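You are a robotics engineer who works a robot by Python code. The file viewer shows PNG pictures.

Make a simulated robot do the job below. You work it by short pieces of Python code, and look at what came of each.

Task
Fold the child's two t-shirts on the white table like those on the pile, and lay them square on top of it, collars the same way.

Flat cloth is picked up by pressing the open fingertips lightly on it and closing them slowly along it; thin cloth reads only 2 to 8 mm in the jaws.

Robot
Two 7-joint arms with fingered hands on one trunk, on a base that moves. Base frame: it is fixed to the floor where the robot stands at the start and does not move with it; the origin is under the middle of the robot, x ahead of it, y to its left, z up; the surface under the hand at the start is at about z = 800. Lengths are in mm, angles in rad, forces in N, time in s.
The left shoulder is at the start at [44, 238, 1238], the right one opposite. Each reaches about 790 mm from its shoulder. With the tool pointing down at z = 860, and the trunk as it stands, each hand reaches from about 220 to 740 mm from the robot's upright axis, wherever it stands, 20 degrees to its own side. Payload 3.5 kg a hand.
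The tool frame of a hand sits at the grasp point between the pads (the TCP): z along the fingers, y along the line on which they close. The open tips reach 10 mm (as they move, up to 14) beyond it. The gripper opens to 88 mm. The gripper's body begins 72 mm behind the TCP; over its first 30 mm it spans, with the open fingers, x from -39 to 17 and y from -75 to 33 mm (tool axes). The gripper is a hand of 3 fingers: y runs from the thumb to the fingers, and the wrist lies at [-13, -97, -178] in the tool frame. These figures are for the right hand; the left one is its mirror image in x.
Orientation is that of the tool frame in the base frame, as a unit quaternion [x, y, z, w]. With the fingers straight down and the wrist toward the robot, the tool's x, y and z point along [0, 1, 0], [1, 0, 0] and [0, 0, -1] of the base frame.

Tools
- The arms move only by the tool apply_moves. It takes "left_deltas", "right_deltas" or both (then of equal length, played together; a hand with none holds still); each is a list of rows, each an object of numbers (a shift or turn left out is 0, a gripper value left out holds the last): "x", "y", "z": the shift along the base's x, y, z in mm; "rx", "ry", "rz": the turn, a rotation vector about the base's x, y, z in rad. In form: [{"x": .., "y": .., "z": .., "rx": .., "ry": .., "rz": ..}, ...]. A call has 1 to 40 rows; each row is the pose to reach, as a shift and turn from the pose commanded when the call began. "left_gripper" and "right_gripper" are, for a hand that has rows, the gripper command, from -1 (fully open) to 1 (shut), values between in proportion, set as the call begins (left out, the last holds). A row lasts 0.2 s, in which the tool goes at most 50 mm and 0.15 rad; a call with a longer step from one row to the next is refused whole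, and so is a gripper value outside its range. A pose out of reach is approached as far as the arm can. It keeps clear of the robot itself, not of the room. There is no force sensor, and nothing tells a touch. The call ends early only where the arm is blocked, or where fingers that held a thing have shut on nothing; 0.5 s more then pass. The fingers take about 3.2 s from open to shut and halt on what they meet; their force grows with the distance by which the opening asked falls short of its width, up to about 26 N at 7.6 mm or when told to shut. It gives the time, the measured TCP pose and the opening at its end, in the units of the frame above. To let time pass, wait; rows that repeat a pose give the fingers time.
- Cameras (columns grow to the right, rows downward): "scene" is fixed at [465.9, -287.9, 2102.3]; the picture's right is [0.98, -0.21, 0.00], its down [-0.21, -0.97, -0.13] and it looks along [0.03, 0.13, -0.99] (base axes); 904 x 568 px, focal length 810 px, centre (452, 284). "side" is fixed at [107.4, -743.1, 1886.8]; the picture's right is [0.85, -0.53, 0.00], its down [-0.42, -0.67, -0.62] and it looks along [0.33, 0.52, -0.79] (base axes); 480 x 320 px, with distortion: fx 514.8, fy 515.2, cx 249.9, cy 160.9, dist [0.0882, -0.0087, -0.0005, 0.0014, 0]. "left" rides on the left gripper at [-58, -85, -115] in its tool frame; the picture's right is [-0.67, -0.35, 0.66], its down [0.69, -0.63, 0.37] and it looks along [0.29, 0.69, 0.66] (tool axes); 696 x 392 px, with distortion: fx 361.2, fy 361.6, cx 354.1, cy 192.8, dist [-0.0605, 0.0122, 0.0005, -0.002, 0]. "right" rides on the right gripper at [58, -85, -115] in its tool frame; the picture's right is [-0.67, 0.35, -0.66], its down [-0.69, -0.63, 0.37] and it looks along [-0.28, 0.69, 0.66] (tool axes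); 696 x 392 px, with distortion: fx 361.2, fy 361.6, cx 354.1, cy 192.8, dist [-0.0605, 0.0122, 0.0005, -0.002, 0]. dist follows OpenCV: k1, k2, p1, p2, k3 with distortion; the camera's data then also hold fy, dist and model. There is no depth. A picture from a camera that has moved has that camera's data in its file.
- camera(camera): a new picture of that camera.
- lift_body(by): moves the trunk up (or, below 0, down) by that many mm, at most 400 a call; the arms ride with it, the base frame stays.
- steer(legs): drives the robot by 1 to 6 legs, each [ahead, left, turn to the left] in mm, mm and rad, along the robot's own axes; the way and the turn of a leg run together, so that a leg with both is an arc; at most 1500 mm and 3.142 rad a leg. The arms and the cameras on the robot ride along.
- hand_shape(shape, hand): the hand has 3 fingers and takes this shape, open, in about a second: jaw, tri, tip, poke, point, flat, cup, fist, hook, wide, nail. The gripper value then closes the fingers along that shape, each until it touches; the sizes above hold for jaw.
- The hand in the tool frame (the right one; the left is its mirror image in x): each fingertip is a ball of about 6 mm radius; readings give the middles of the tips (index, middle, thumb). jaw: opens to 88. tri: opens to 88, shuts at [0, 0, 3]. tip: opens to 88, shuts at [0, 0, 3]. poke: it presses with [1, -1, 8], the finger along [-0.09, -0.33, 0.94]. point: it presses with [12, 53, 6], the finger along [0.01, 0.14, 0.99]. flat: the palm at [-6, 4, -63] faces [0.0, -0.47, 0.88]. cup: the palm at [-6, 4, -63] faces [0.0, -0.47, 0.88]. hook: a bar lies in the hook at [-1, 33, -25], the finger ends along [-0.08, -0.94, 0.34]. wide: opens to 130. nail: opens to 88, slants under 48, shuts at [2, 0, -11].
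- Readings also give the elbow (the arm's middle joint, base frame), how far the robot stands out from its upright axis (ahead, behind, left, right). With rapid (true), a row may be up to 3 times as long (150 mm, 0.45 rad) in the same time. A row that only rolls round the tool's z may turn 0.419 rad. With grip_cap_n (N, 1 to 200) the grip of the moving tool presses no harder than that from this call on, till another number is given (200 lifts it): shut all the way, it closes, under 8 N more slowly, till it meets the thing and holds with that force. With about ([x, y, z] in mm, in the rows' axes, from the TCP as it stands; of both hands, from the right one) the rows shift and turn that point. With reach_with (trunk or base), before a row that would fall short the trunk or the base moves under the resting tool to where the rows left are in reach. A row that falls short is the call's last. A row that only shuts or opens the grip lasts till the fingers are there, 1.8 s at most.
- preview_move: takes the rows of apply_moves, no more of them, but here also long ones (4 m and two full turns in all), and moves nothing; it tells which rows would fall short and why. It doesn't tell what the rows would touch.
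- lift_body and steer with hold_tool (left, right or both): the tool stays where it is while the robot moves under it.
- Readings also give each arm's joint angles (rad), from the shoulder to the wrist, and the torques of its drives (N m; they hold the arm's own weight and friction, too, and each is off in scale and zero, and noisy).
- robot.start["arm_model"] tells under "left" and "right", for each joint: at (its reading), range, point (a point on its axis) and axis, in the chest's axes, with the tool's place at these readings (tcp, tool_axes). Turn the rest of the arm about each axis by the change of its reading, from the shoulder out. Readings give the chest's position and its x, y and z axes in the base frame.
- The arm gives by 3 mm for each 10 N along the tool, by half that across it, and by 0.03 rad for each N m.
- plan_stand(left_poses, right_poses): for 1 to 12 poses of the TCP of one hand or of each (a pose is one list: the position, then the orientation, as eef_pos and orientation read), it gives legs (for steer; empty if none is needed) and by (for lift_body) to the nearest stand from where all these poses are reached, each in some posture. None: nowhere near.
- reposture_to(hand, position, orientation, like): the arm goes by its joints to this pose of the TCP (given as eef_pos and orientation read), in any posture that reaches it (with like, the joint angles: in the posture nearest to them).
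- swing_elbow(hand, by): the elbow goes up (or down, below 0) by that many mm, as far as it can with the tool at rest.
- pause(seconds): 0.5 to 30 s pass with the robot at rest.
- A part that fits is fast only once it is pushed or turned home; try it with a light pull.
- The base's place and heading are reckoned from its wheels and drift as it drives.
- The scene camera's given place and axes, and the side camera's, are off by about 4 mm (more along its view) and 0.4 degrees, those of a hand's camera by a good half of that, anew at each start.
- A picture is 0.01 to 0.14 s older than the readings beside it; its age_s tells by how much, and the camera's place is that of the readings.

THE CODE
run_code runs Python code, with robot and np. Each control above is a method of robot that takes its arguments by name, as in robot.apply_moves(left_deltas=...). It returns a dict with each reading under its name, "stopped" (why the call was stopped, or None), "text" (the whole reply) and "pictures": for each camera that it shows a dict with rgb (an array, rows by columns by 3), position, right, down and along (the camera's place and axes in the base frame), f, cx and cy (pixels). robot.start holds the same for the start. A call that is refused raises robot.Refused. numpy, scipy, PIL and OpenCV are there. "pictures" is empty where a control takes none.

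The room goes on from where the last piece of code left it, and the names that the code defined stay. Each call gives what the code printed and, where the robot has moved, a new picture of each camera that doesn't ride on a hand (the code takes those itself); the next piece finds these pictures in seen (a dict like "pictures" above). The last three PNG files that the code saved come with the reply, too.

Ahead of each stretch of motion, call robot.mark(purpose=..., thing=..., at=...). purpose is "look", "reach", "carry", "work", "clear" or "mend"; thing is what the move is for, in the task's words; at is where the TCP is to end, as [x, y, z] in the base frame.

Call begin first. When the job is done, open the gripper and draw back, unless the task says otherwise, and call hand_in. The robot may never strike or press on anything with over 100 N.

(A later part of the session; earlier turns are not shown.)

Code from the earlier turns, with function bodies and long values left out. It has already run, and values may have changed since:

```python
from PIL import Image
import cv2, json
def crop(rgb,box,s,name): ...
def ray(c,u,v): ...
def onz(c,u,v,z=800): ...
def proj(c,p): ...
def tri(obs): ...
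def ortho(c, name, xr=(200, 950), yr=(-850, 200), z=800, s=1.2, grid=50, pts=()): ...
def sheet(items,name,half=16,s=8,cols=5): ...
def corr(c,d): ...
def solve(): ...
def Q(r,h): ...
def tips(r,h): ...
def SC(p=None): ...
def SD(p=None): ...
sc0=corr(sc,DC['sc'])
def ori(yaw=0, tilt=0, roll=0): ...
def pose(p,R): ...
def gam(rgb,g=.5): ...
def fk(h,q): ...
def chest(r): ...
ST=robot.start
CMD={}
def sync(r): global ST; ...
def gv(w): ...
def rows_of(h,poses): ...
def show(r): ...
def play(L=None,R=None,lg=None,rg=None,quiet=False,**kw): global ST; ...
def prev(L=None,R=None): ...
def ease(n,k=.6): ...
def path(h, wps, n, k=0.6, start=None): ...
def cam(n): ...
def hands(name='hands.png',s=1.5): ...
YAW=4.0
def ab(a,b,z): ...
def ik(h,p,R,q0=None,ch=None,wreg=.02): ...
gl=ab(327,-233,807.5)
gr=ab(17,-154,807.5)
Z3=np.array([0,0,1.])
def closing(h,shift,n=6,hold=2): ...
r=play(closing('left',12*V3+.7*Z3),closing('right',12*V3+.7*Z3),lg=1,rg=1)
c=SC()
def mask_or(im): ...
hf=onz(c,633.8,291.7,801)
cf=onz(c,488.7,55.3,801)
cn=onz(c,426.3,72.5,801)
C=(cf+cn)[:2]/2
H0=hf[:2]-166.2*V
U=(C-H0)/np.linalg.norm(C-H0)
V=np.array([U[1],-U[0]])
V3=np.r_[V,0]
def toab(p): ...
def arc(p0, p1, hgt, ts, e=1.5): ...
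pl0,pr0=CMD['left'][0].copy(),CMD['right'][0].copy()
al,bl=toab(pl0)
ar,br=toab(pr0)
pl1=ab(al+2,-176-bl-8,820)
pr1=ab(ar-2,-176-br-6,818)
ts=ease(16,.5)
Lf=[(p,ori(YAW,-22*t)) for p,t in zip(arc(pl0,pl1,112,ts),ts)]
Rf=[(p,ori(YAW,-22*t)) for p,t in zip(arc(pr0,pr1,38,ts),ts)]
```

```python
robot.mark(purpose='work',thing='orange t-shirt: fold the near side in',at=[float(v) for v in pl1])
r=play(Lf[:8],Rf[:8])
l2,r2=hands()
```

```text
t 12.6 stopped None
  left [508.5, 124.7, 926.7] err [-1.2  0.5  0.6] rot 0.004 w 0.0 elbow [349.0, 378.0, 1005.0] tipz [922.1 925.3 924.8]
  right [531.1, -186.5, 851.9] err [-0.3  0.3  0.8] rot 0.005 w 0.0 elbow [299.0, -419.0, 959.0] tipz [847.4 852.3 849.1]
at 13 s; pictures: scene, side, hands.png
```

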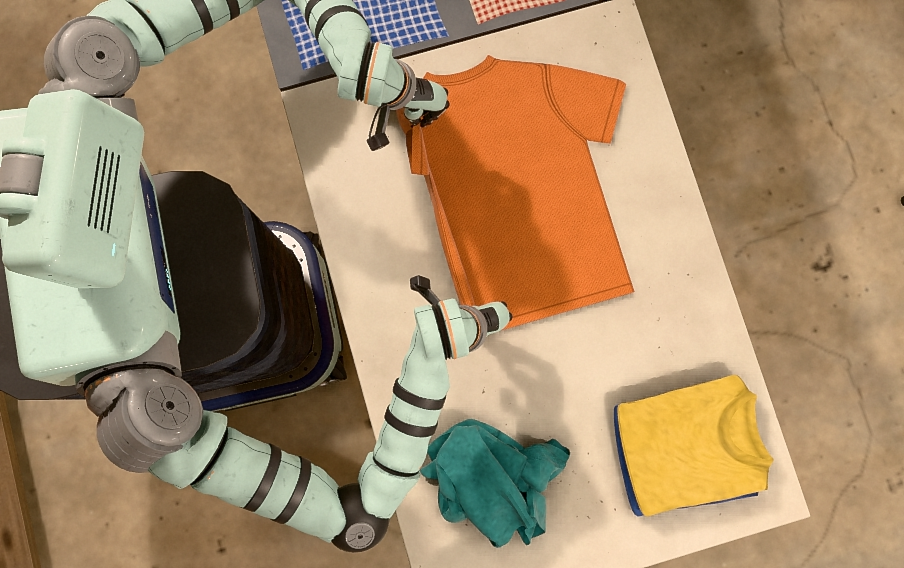

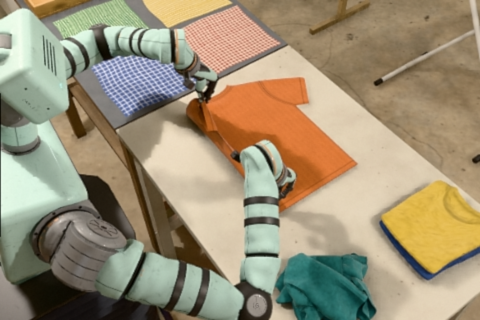

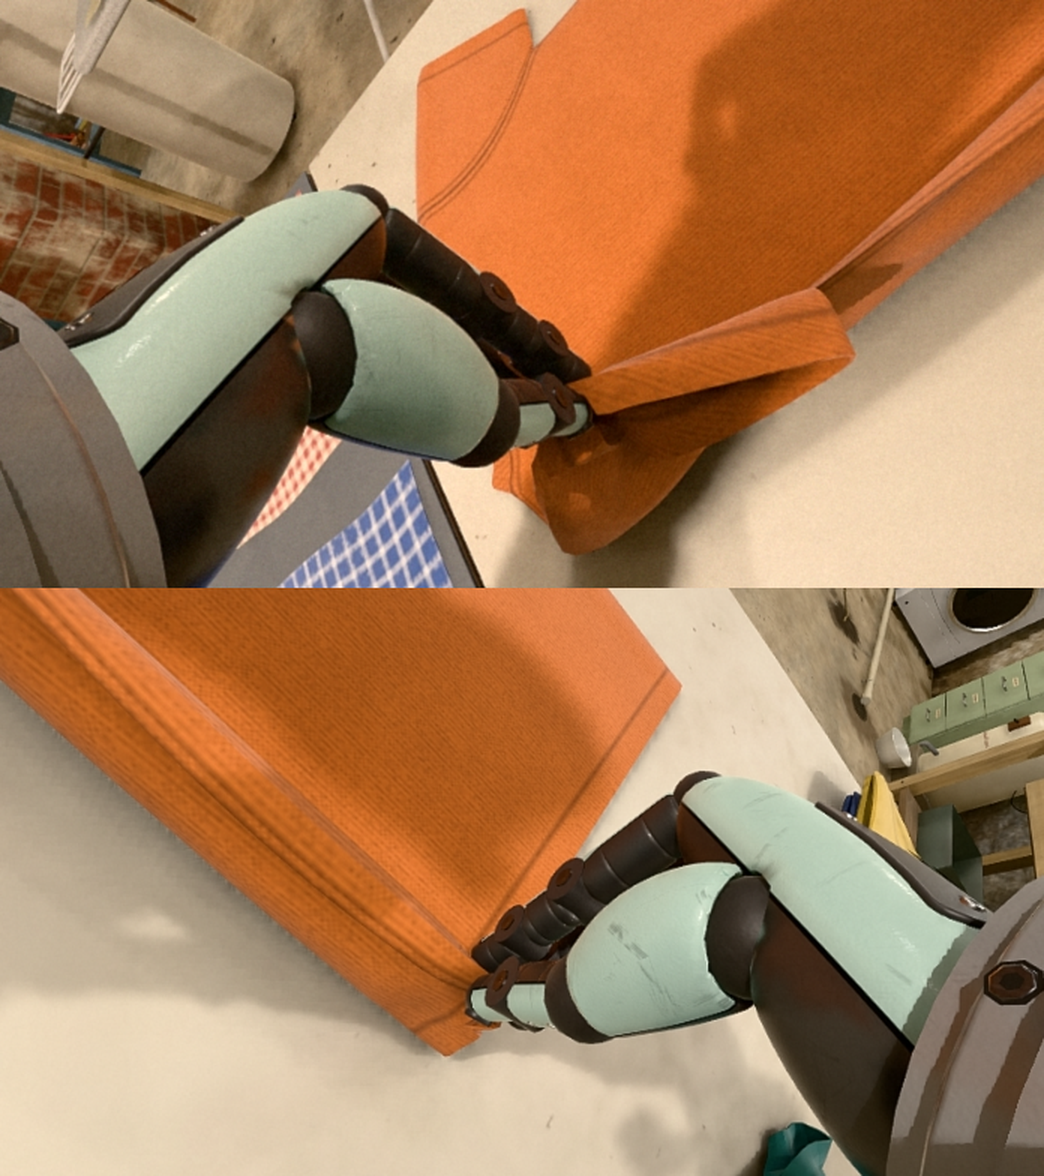

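```python
r=play(Lf[8:],Rf[8:])
l2,r2=hands()
def view(name='top.png',xr=(380,900),yr=(-260,320),z=803,s=2,lines=True,c=None):
    c=c or cam('scene'); im=ortho(c,None,xr=xr,yr=yr,z=z,s=s)
    if lines:
        f=lambda p:(int((yr[1]-p[1])*s),int((xr[1]-p[0])*s))
        for b in (-88,0,88): cv2.line(im,f(ab(-20,b,0)),f(ab(470,b,0)),(0,0,255),1)
    Image.fromarray(im).save(name); return c
c=view()
```

```text
t 14.9 stopped None
  left [625.7, 133.2, 820.1] err [-1.3  0.1  0.1] rot 0.004 w 0.0 elbow [362.0, 298.0, 961.0] tipz [815.2 818.7 819.5]
  right [570.1, -184.8, 818.9] err [-0.1  0.4  0.9] rot 0.002 w 0.0 elbow [329.0, -379.0, 961.0] tipz [813.2 820.2 817.5]
at 15 s; pictures: scene, side, hands.png, top.png
```

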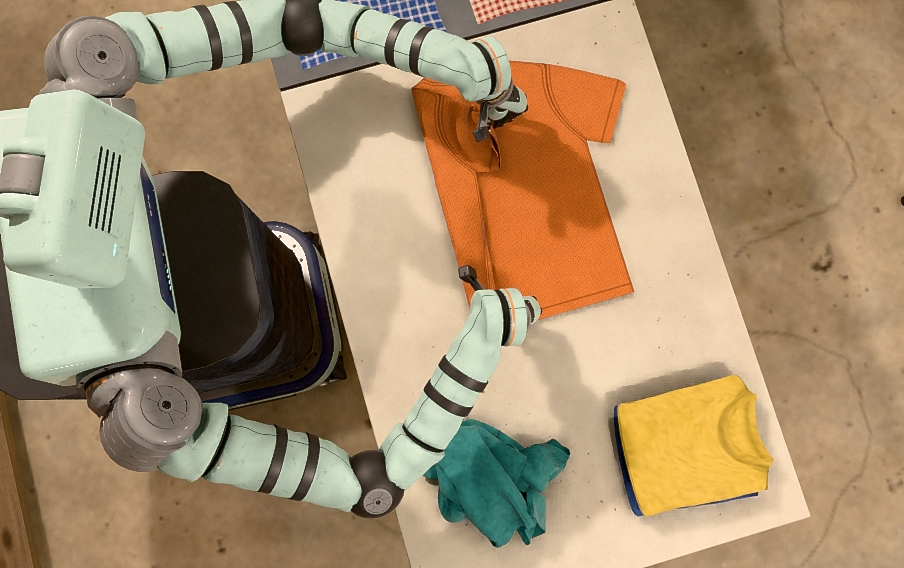

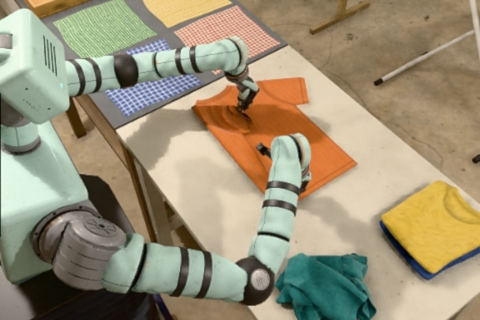

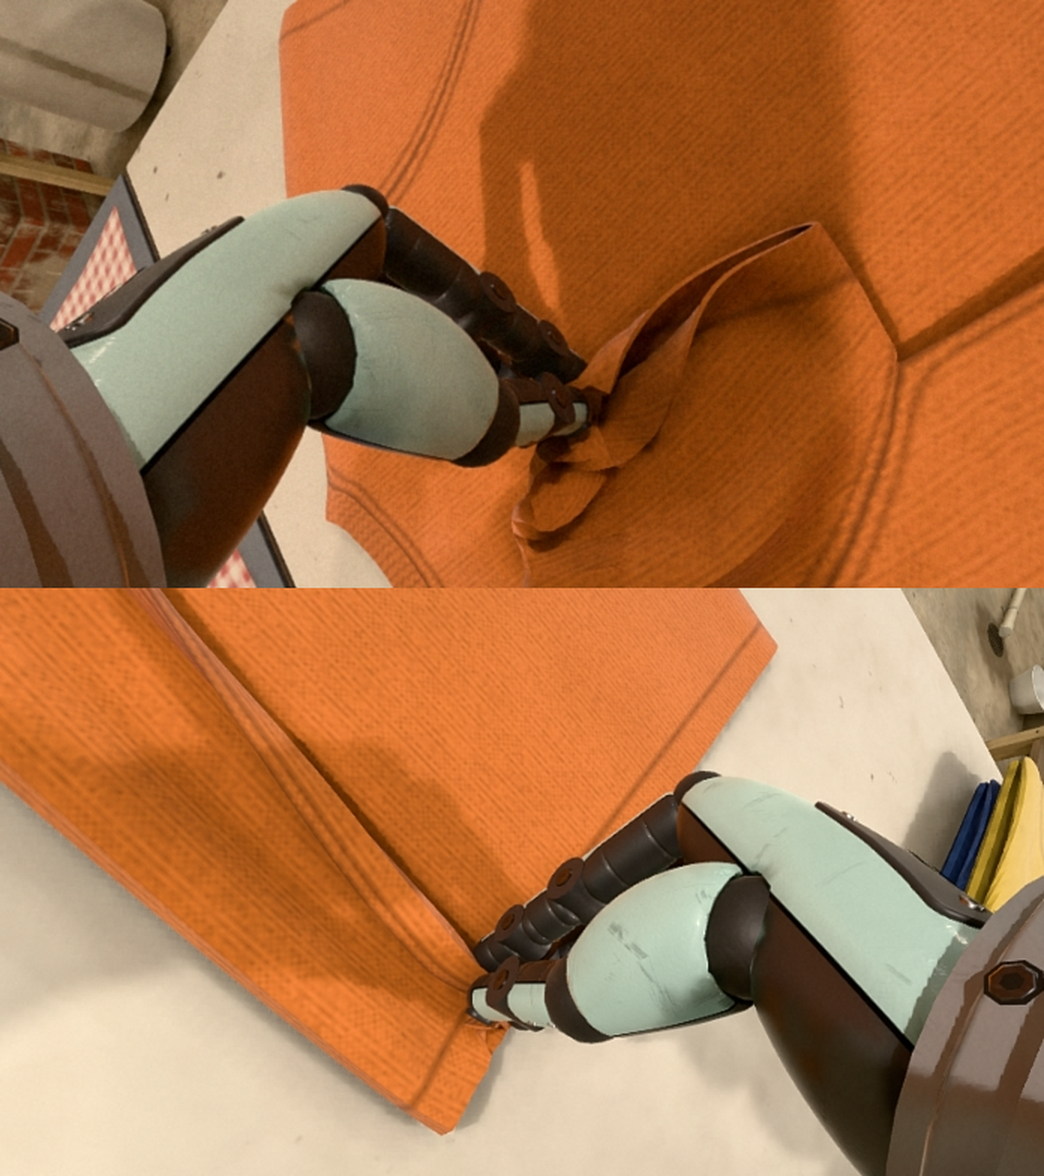

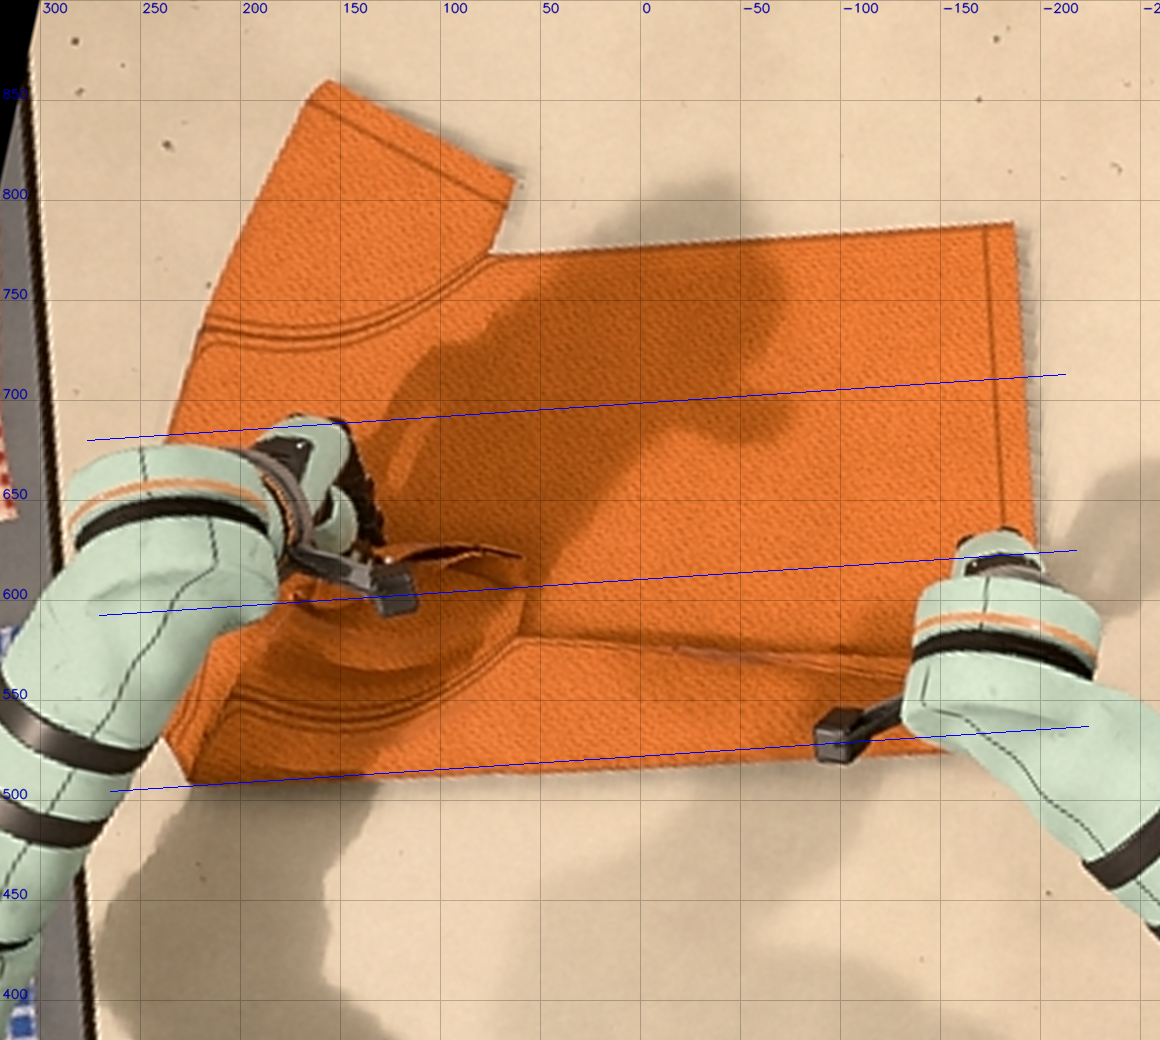

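```python
L=path('left',[(CMD['left'][0]+27*V3,CMD['left'][1])],4); R=path('right',[(CMD['right'][0]+19*V3,CMD['right'][1])],4)
prev(L,R)
r=play(L,R); l2,r2=hands(); c=view()
```

```text
every row is in reach
t 16.7 stopped None
  left [652.5, 135.1, 820.2] err [-1.5  0.2  0.2] rot 0.004 w 0.0 elbow [373.0, 280.0, 977.0] tipz [815.3 818.8 819.6]
  right [588.7, -183.3, 818.8] err [-0.5  0.6  0.8] rot 0.002 w 0.0 elbow [338.0, -367.0, 964.0] tipz [813.1 820.1 817.4]
at 17 s; pictures: scene, side, hands.png, top.png
```

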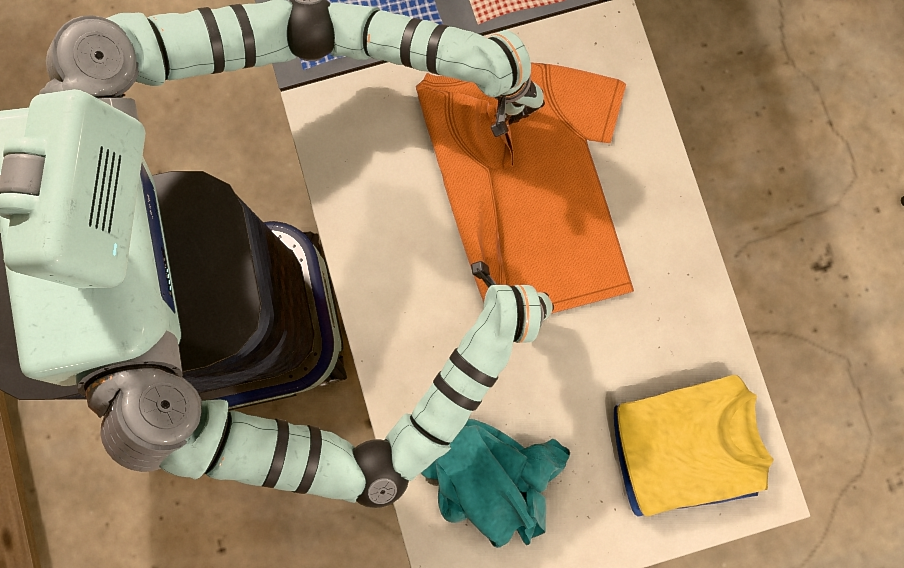

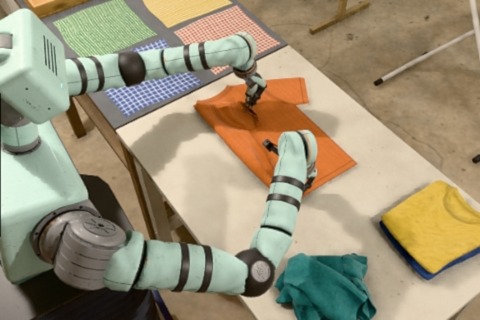

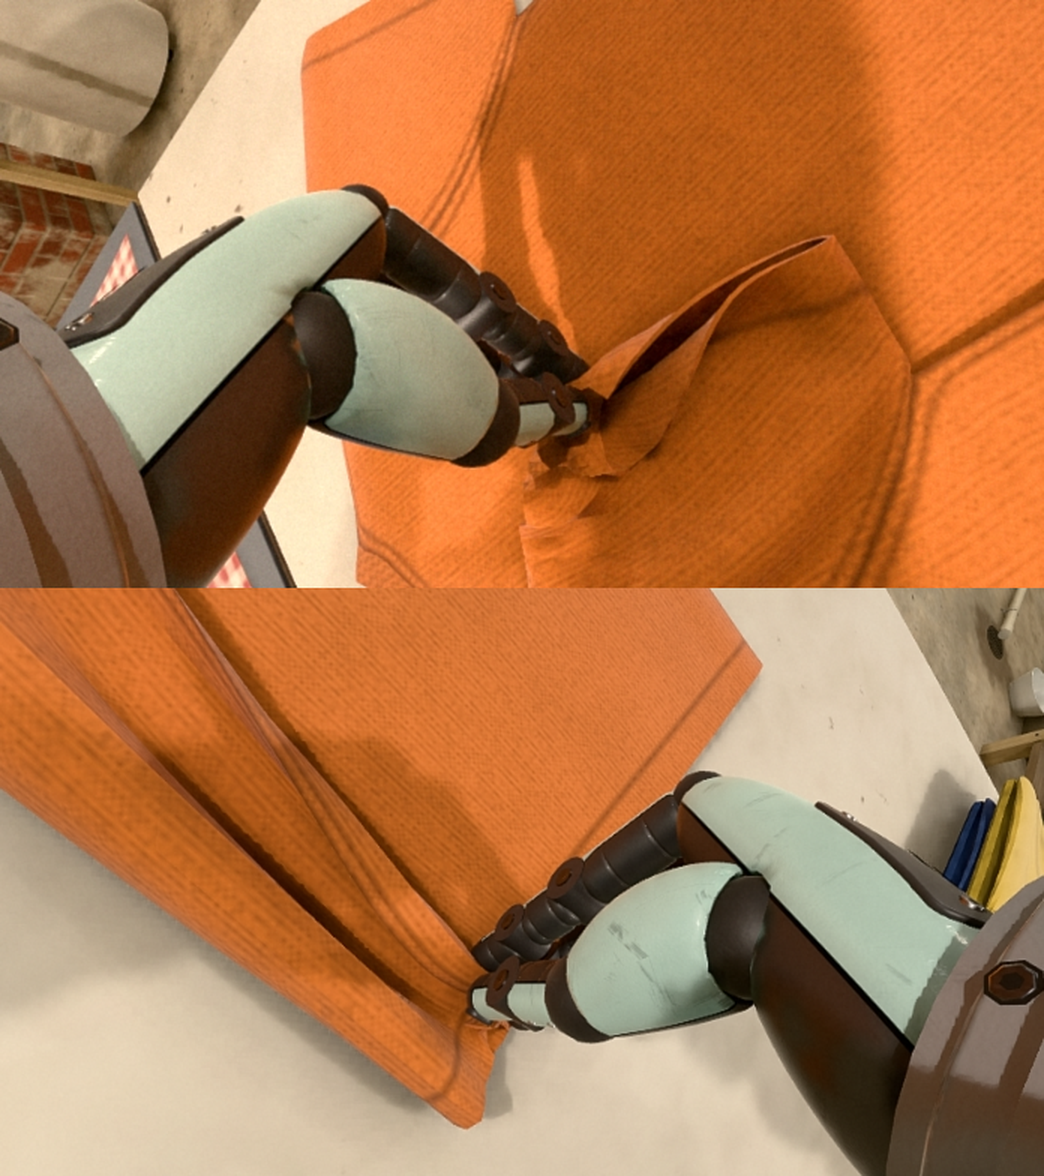

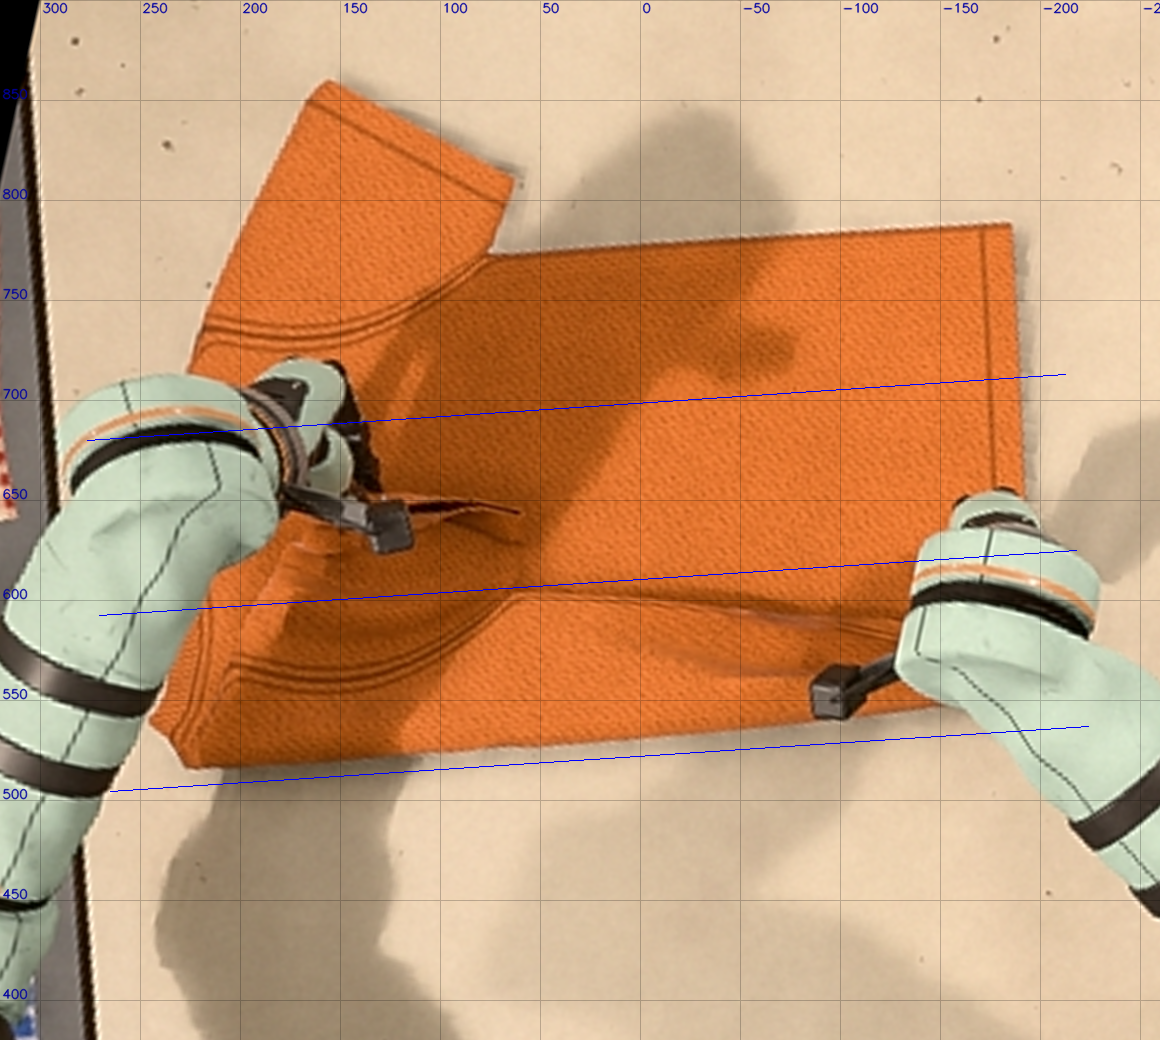

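```python
r=play(path('left',[(CMD['left'][0]-6*V3,CMD['left'][1])],3),path('right',[(CMD['right'][0]-12*V3,CMD['right'][1])],3),quiet=True)
def release(h,dirv,up=60,fw=25,Rend=None,n=5):
    p,R=CMD[h]; rows=[(p+Z3*z,R) for z in (1,3,6,9)]
    return rows+path(h,[(p+Z3*22+dirv*fw*.5,R),(p+Z3*up+dirv*fw,Rend or R)],n,start=rows[-1])
L=release('left',V3,up=65,fw=15,Rend=ori(YAW,-5)); R=release('right',V3,up=65,fw=30,Rend=ori(YAW,-5))
robot.mark(purpose='clear',thing='orange t-shirt, near flap',at=[float(v) for v in L[-1][0]])
prev(L,R)
r=play(L,R,lg=gv(30),rg=gv(30)); l2,r2=hands(); c=view()
```

```text
every row is in reach
t 19.9 stopped None
  left [661.5, 135.7, 885.6] err [-1.4  0.2  0.6] rot 0.002 w 30.7 elbow [366.0, 313.0, 976.0] tipz [879.3 880.5 885.6]
  right [606.8, -182.4, 883.5] err [-0.3  0.3  0.5] rot 0.004 w 30.9 elbow [330.0, -388.0, 972.0] tipz [878.5 879.6 883.8]
at 20 s; pictures: scene, side, hands.png, top.png
```

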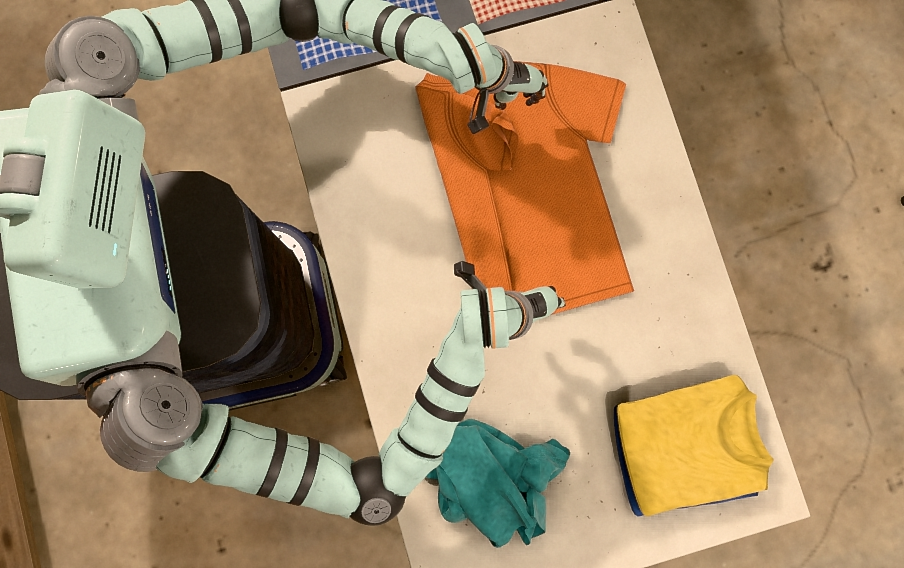

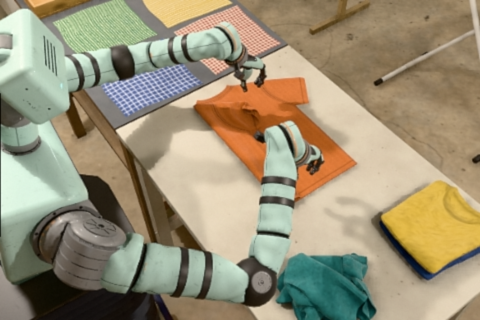

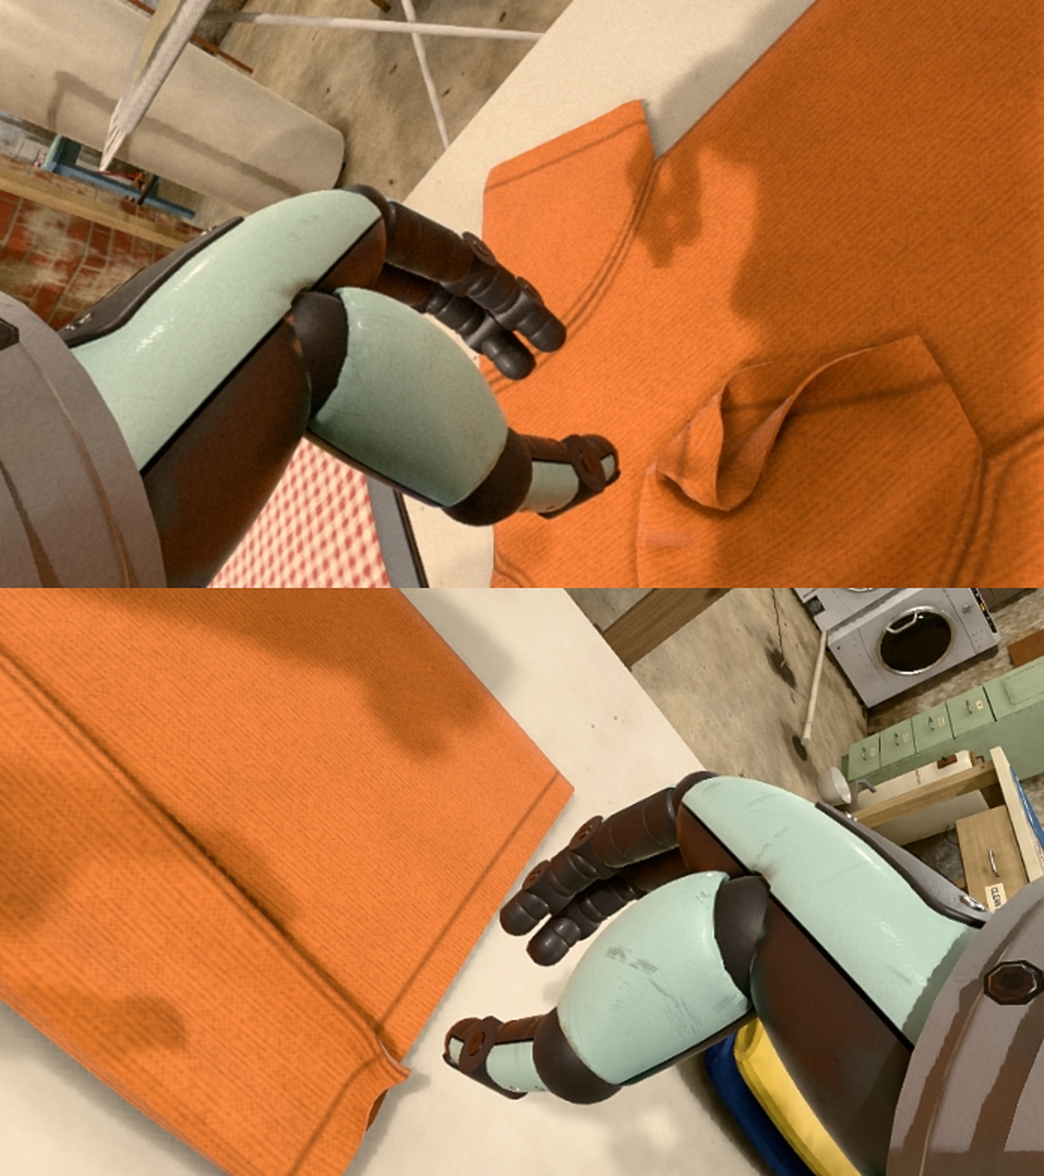

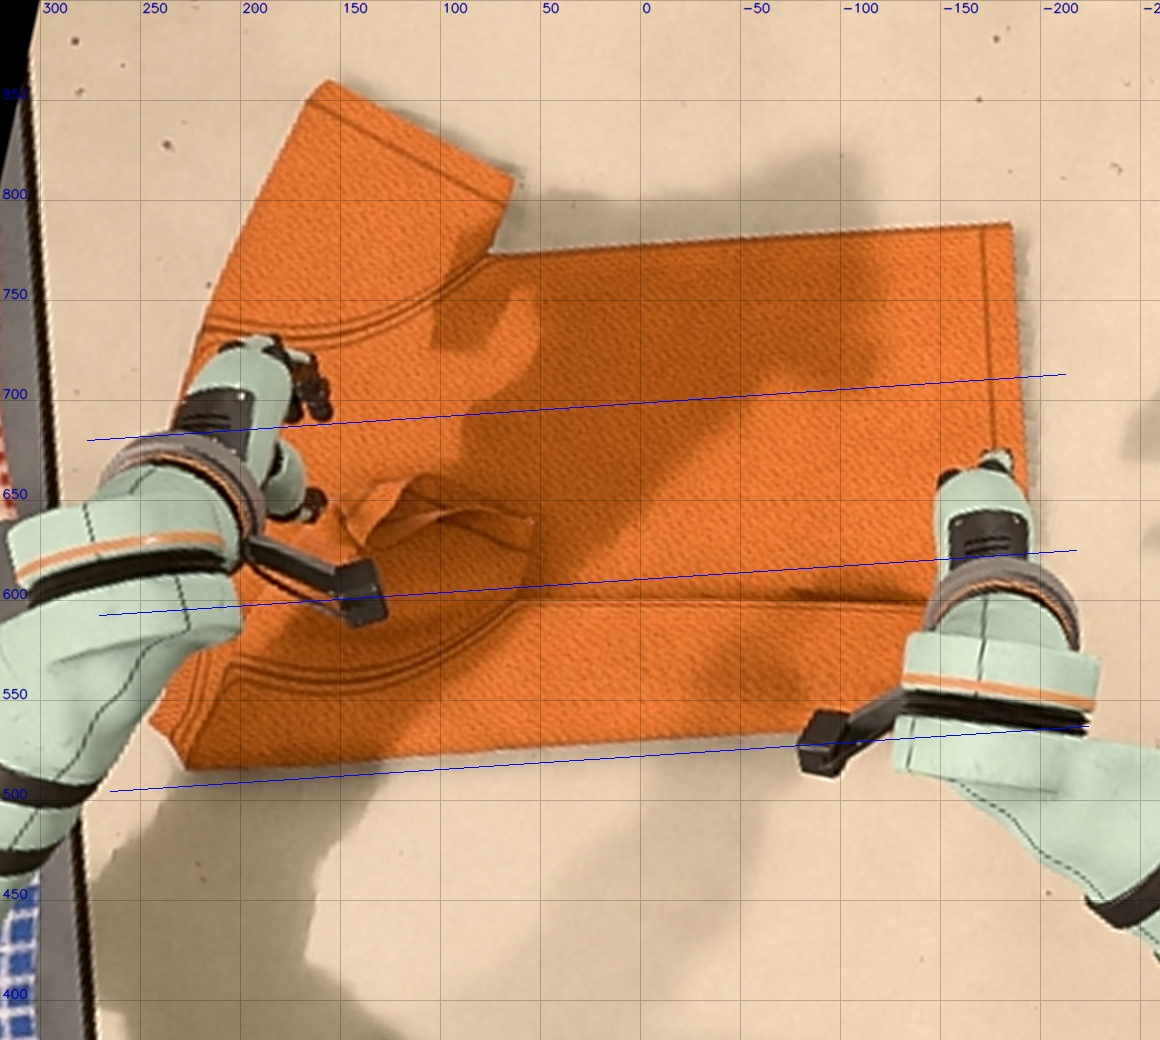

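```python
sdn=cam('side')
crop(gam(c['rgb']),(120,140,400,440),3.5,'a.png')
crop(gam(sdn['rgb']),(40,130,220,320),6,'b.png')
pp=proj(c,np.array([627,138,803.])); print(pp,tri([(c,*pp),(l2,722/1.5,510/1.5)]))
pp=proj(c,np.array([640,53,803.])); print(pp,tri([(c,*pp),(l2,917/1.5,336/1.5)]))
pp=proj(c,np.array([600,57,803.])); print(pp,tri([(c,*pp),(l2,985/1.5,455/1.5)]))
```

```text
[491.79826526 122.53220506] (array([625.68475815, 134.12875878, 813.35933238]), [array([0. , 0.3]), array([-0.8,  0.3])])
[510.81906428 169.48929113] (array([638.30072354,  50.68538606, 810.86565201]), [array([-0.4,  0.2]), array([-1.5, -0.9])])
[486.5915684  172.20772609] (array([601.41326377,  58.98583355, 795.0995551 ]), [array([ 0.4, -0. ]), array([0.8, 1.2])])
at 20 s; pictures: a.png, b.png
```

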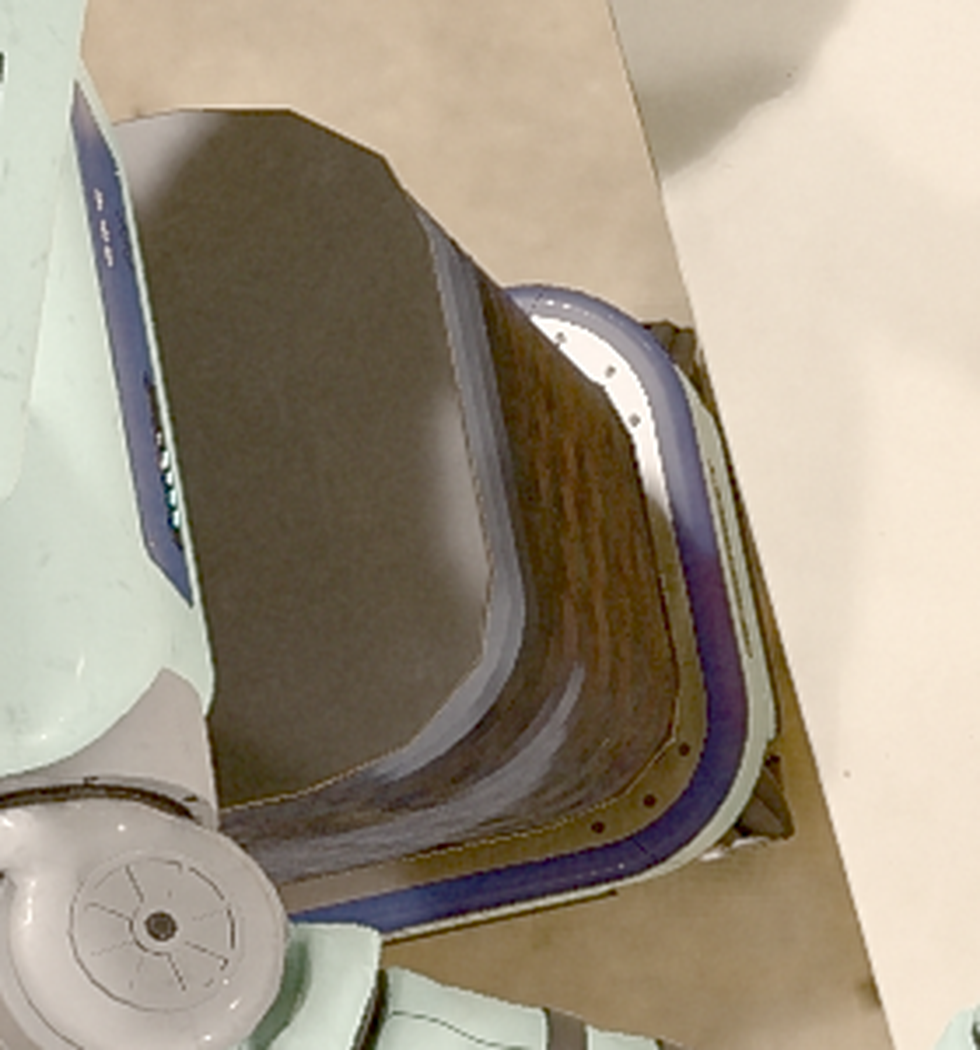

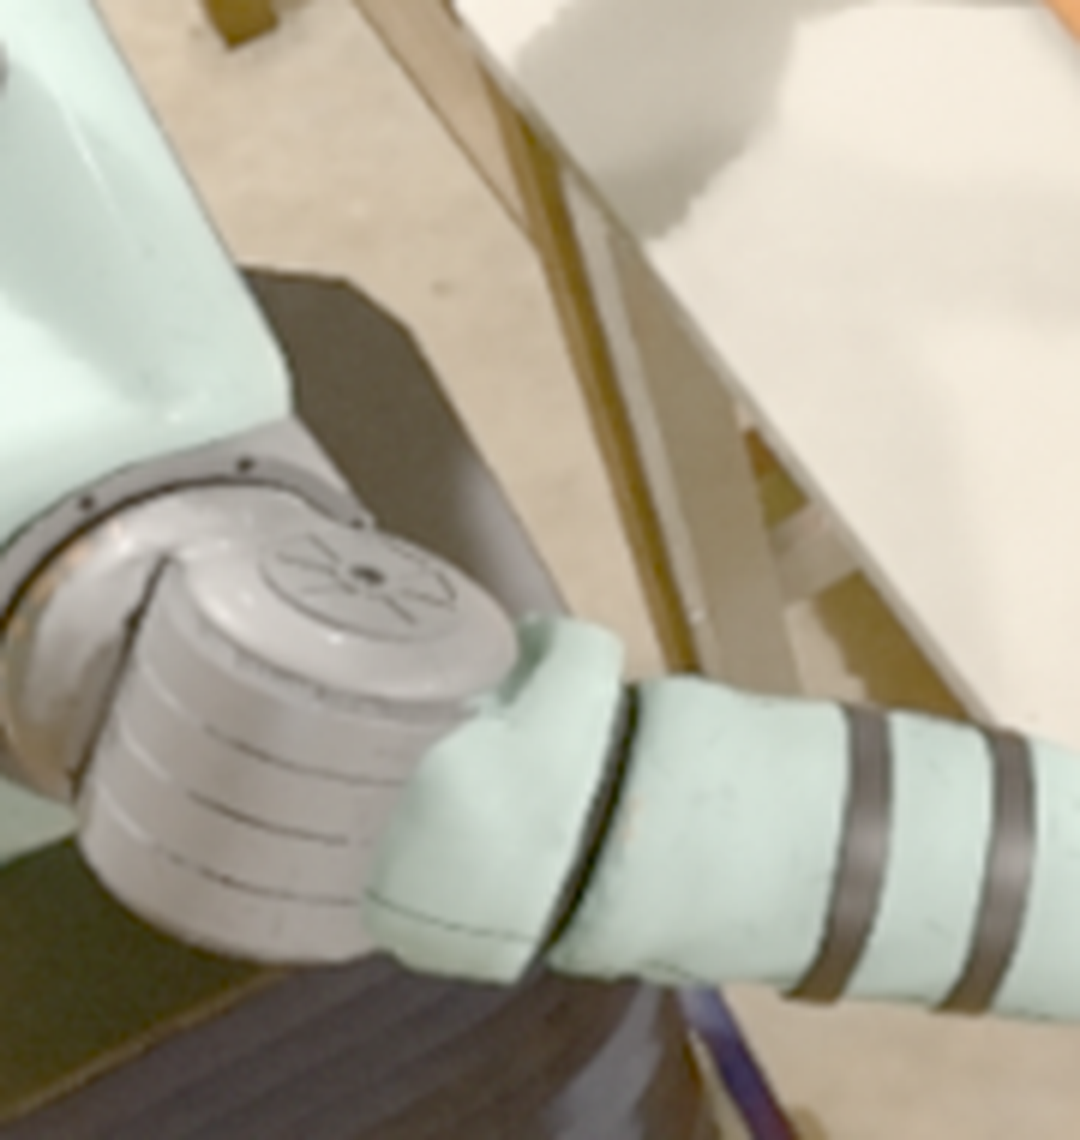

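```python
for z in (830,780): print(z,onz(c,120+493/3.5,140+580/3.5,z),onz(c,120+425/3.5,140+228/3.5,z),onz(c,120+523/3.5,140+610/3.5,z))
gl=ab(327,233,808); gr=ab(17,156,808); print(gl,gr)
robot.mark(purpose='reach',thing='orange t-shirt, far sleeve and hem corner',at=[float(v) for v in gl])
r=robot.lift_body(by=-35); sync(r); show(r); print(r['chest position'],r['chest axes'],r['stands out'])
for d in (40,55,70):
    print(d); prev([(gl-[d,-20,0],ori(YAW))],[(gr-[d,-20,0],ori(YAW))])
c=cam('scene'); crop(gam(c['rgb']),(120,140,400,440),3.5,'a.png')
```

```text
830 [202.37260744 -85.71377925 830.        ] [201.35829472  80.4601475  830.        ] [ 213.09077669 -101.9313654   830.        ]
780 [191.9456221  -77.79472146 780.        ] [190.89133896  94.9275232  780.        ] [203.08615592 -94.65138446 780.        ]
[834.16472853 143.29015474 808.        ] [ 777.94166134 -171.14261504  808.        ]
t 20.9 stopped None
  left [660.1, 135.5, 852.2] err [0. 0. 0.] rot 0.0 w 30.7 elbow [374.0, 305.0, 913.0] tipz [845.9 847.1 852.2]
  right [605.3, -182.2, 850.2] err [0. 0. 0.] rot 0.0 w 30.9 elbow [344.0, -415.0, 972.0] tipz [845.3 846.3 850.5]
[54.7, -0.4, 1047.7] [[0.9624, 0.0001, -0.2718], [0.0, 1.0, 0.0004], [0.2718, -0.0003, 0.9624]] [710.0, 240.0, 380.0, 490.0]
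40
every row is in reach
55
every row is in reach
70
every row is in reach
at 21 s; pictures: scene, side, a.png
```

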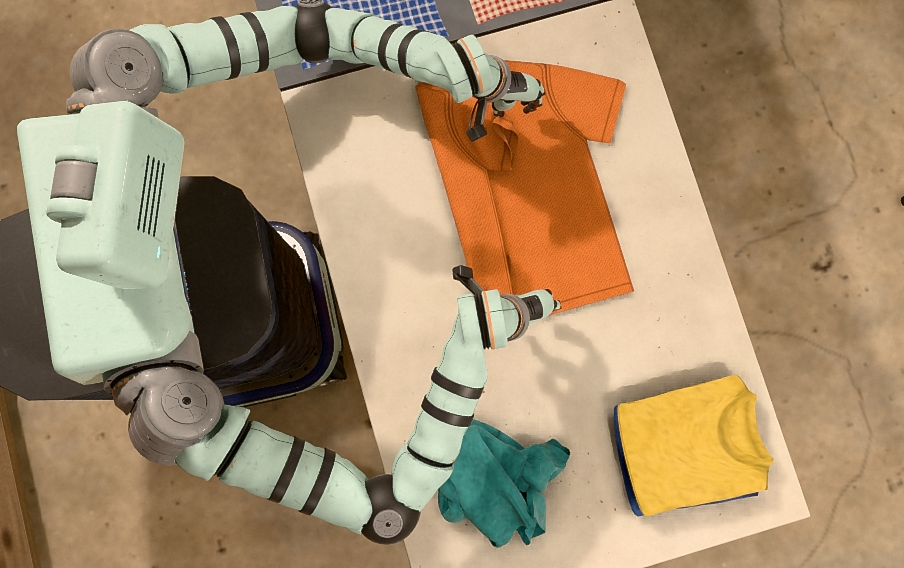

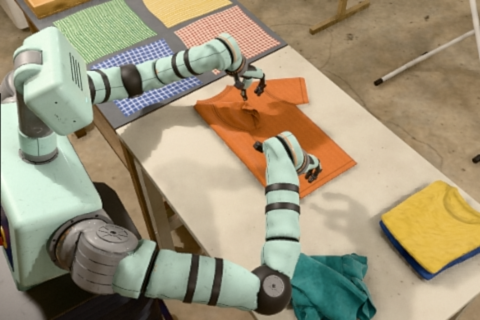

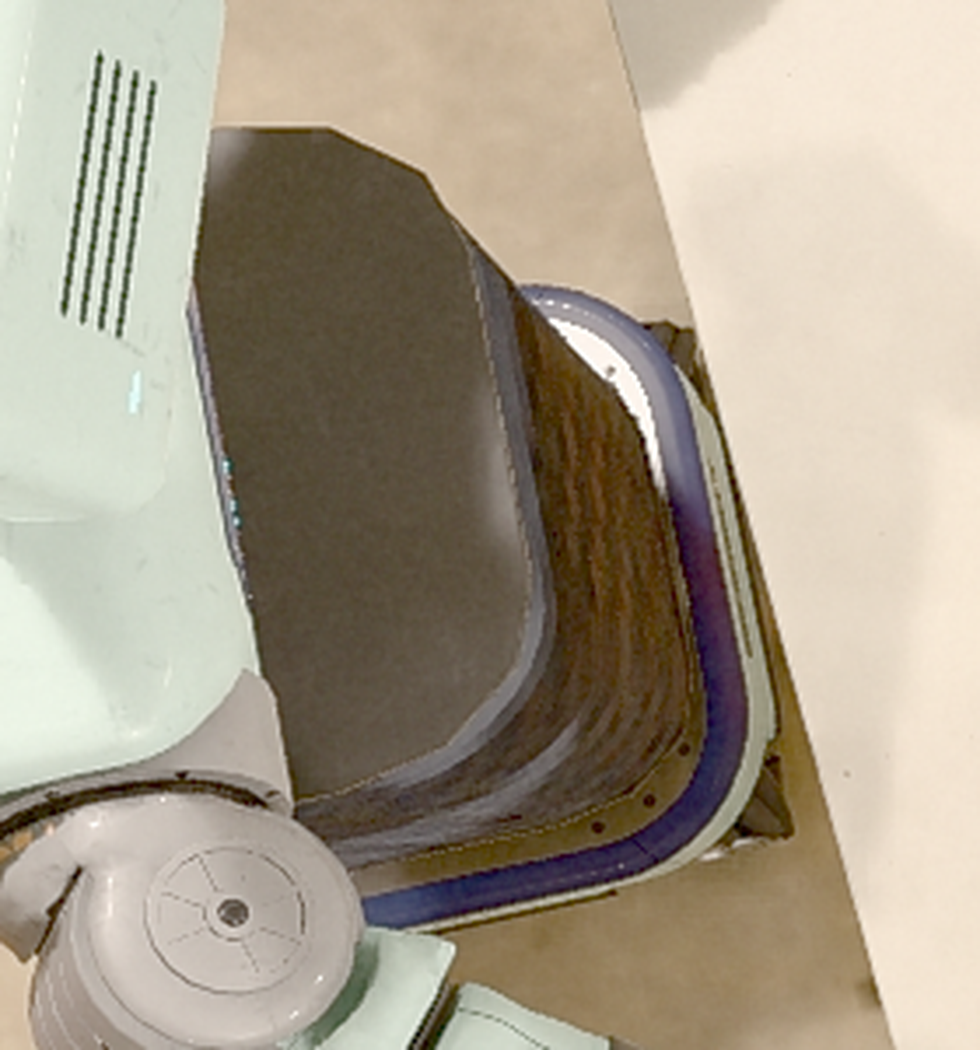

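```python
r=robot.steer(legs=[[65,-25,0]]); sync(r); show(r); print(r['robot x, y, heading'])
L=path('left',[(gl+[-6,0,28],ori(YAW))],6); R=path('right',[(gr+[0,0,28],ori(YAW))],6)
if r['stopped'] is None:
    r=play(L,R); l1,r1=hands()
    a=ortho(l1,None,xr=(760,920),yr=(40,200),z=802,s=3.5,grid=20,pts=list(tips(ST,'left')+[6,0,0]))
    b=ortho(r1,None,xr=(700,860),yr=(-240,-80),z=802,s=3.5,grid=20,pts=list(tips(ST,'right')))
    Image.fromarray(np.hstack([a,b])).save('a.png')
```

```text
t 22.6 stopped None
  left [726.7, 108.7, 851.4] err [0. 0. 0.] rot 0.0 w 30.7 elbow [441.0, 279.0, 913.0] tipz [845.1 846.3 851.4]
  right [671.1, -209.3, 849.3] err [0. 0. 0.] rot 0.0 w 30.9 elbow [408.0, -442.0, 971.0] tipz [844.4 845.5 849.5]
[65.6, -28.8, -0.001]
t 24.3 stopped None
  left [828.7, 143.5, 835.6] err [ 0.5  0.2 -0.4] rot 0.007 w 30.7 elbow [465.0, 252.0, 960.0] tipz [831.1 832.2 833.8]
  right [778.1, -170.4, 835.6] err [ 0.2  0.7 -0.4] rot 0.002 w 30.9 elbow [452.0, -360.0, 966.0] tipz [832.6 833.7 833.9]
at 24 s; pictures: scene, side, hands.png, a.png
```

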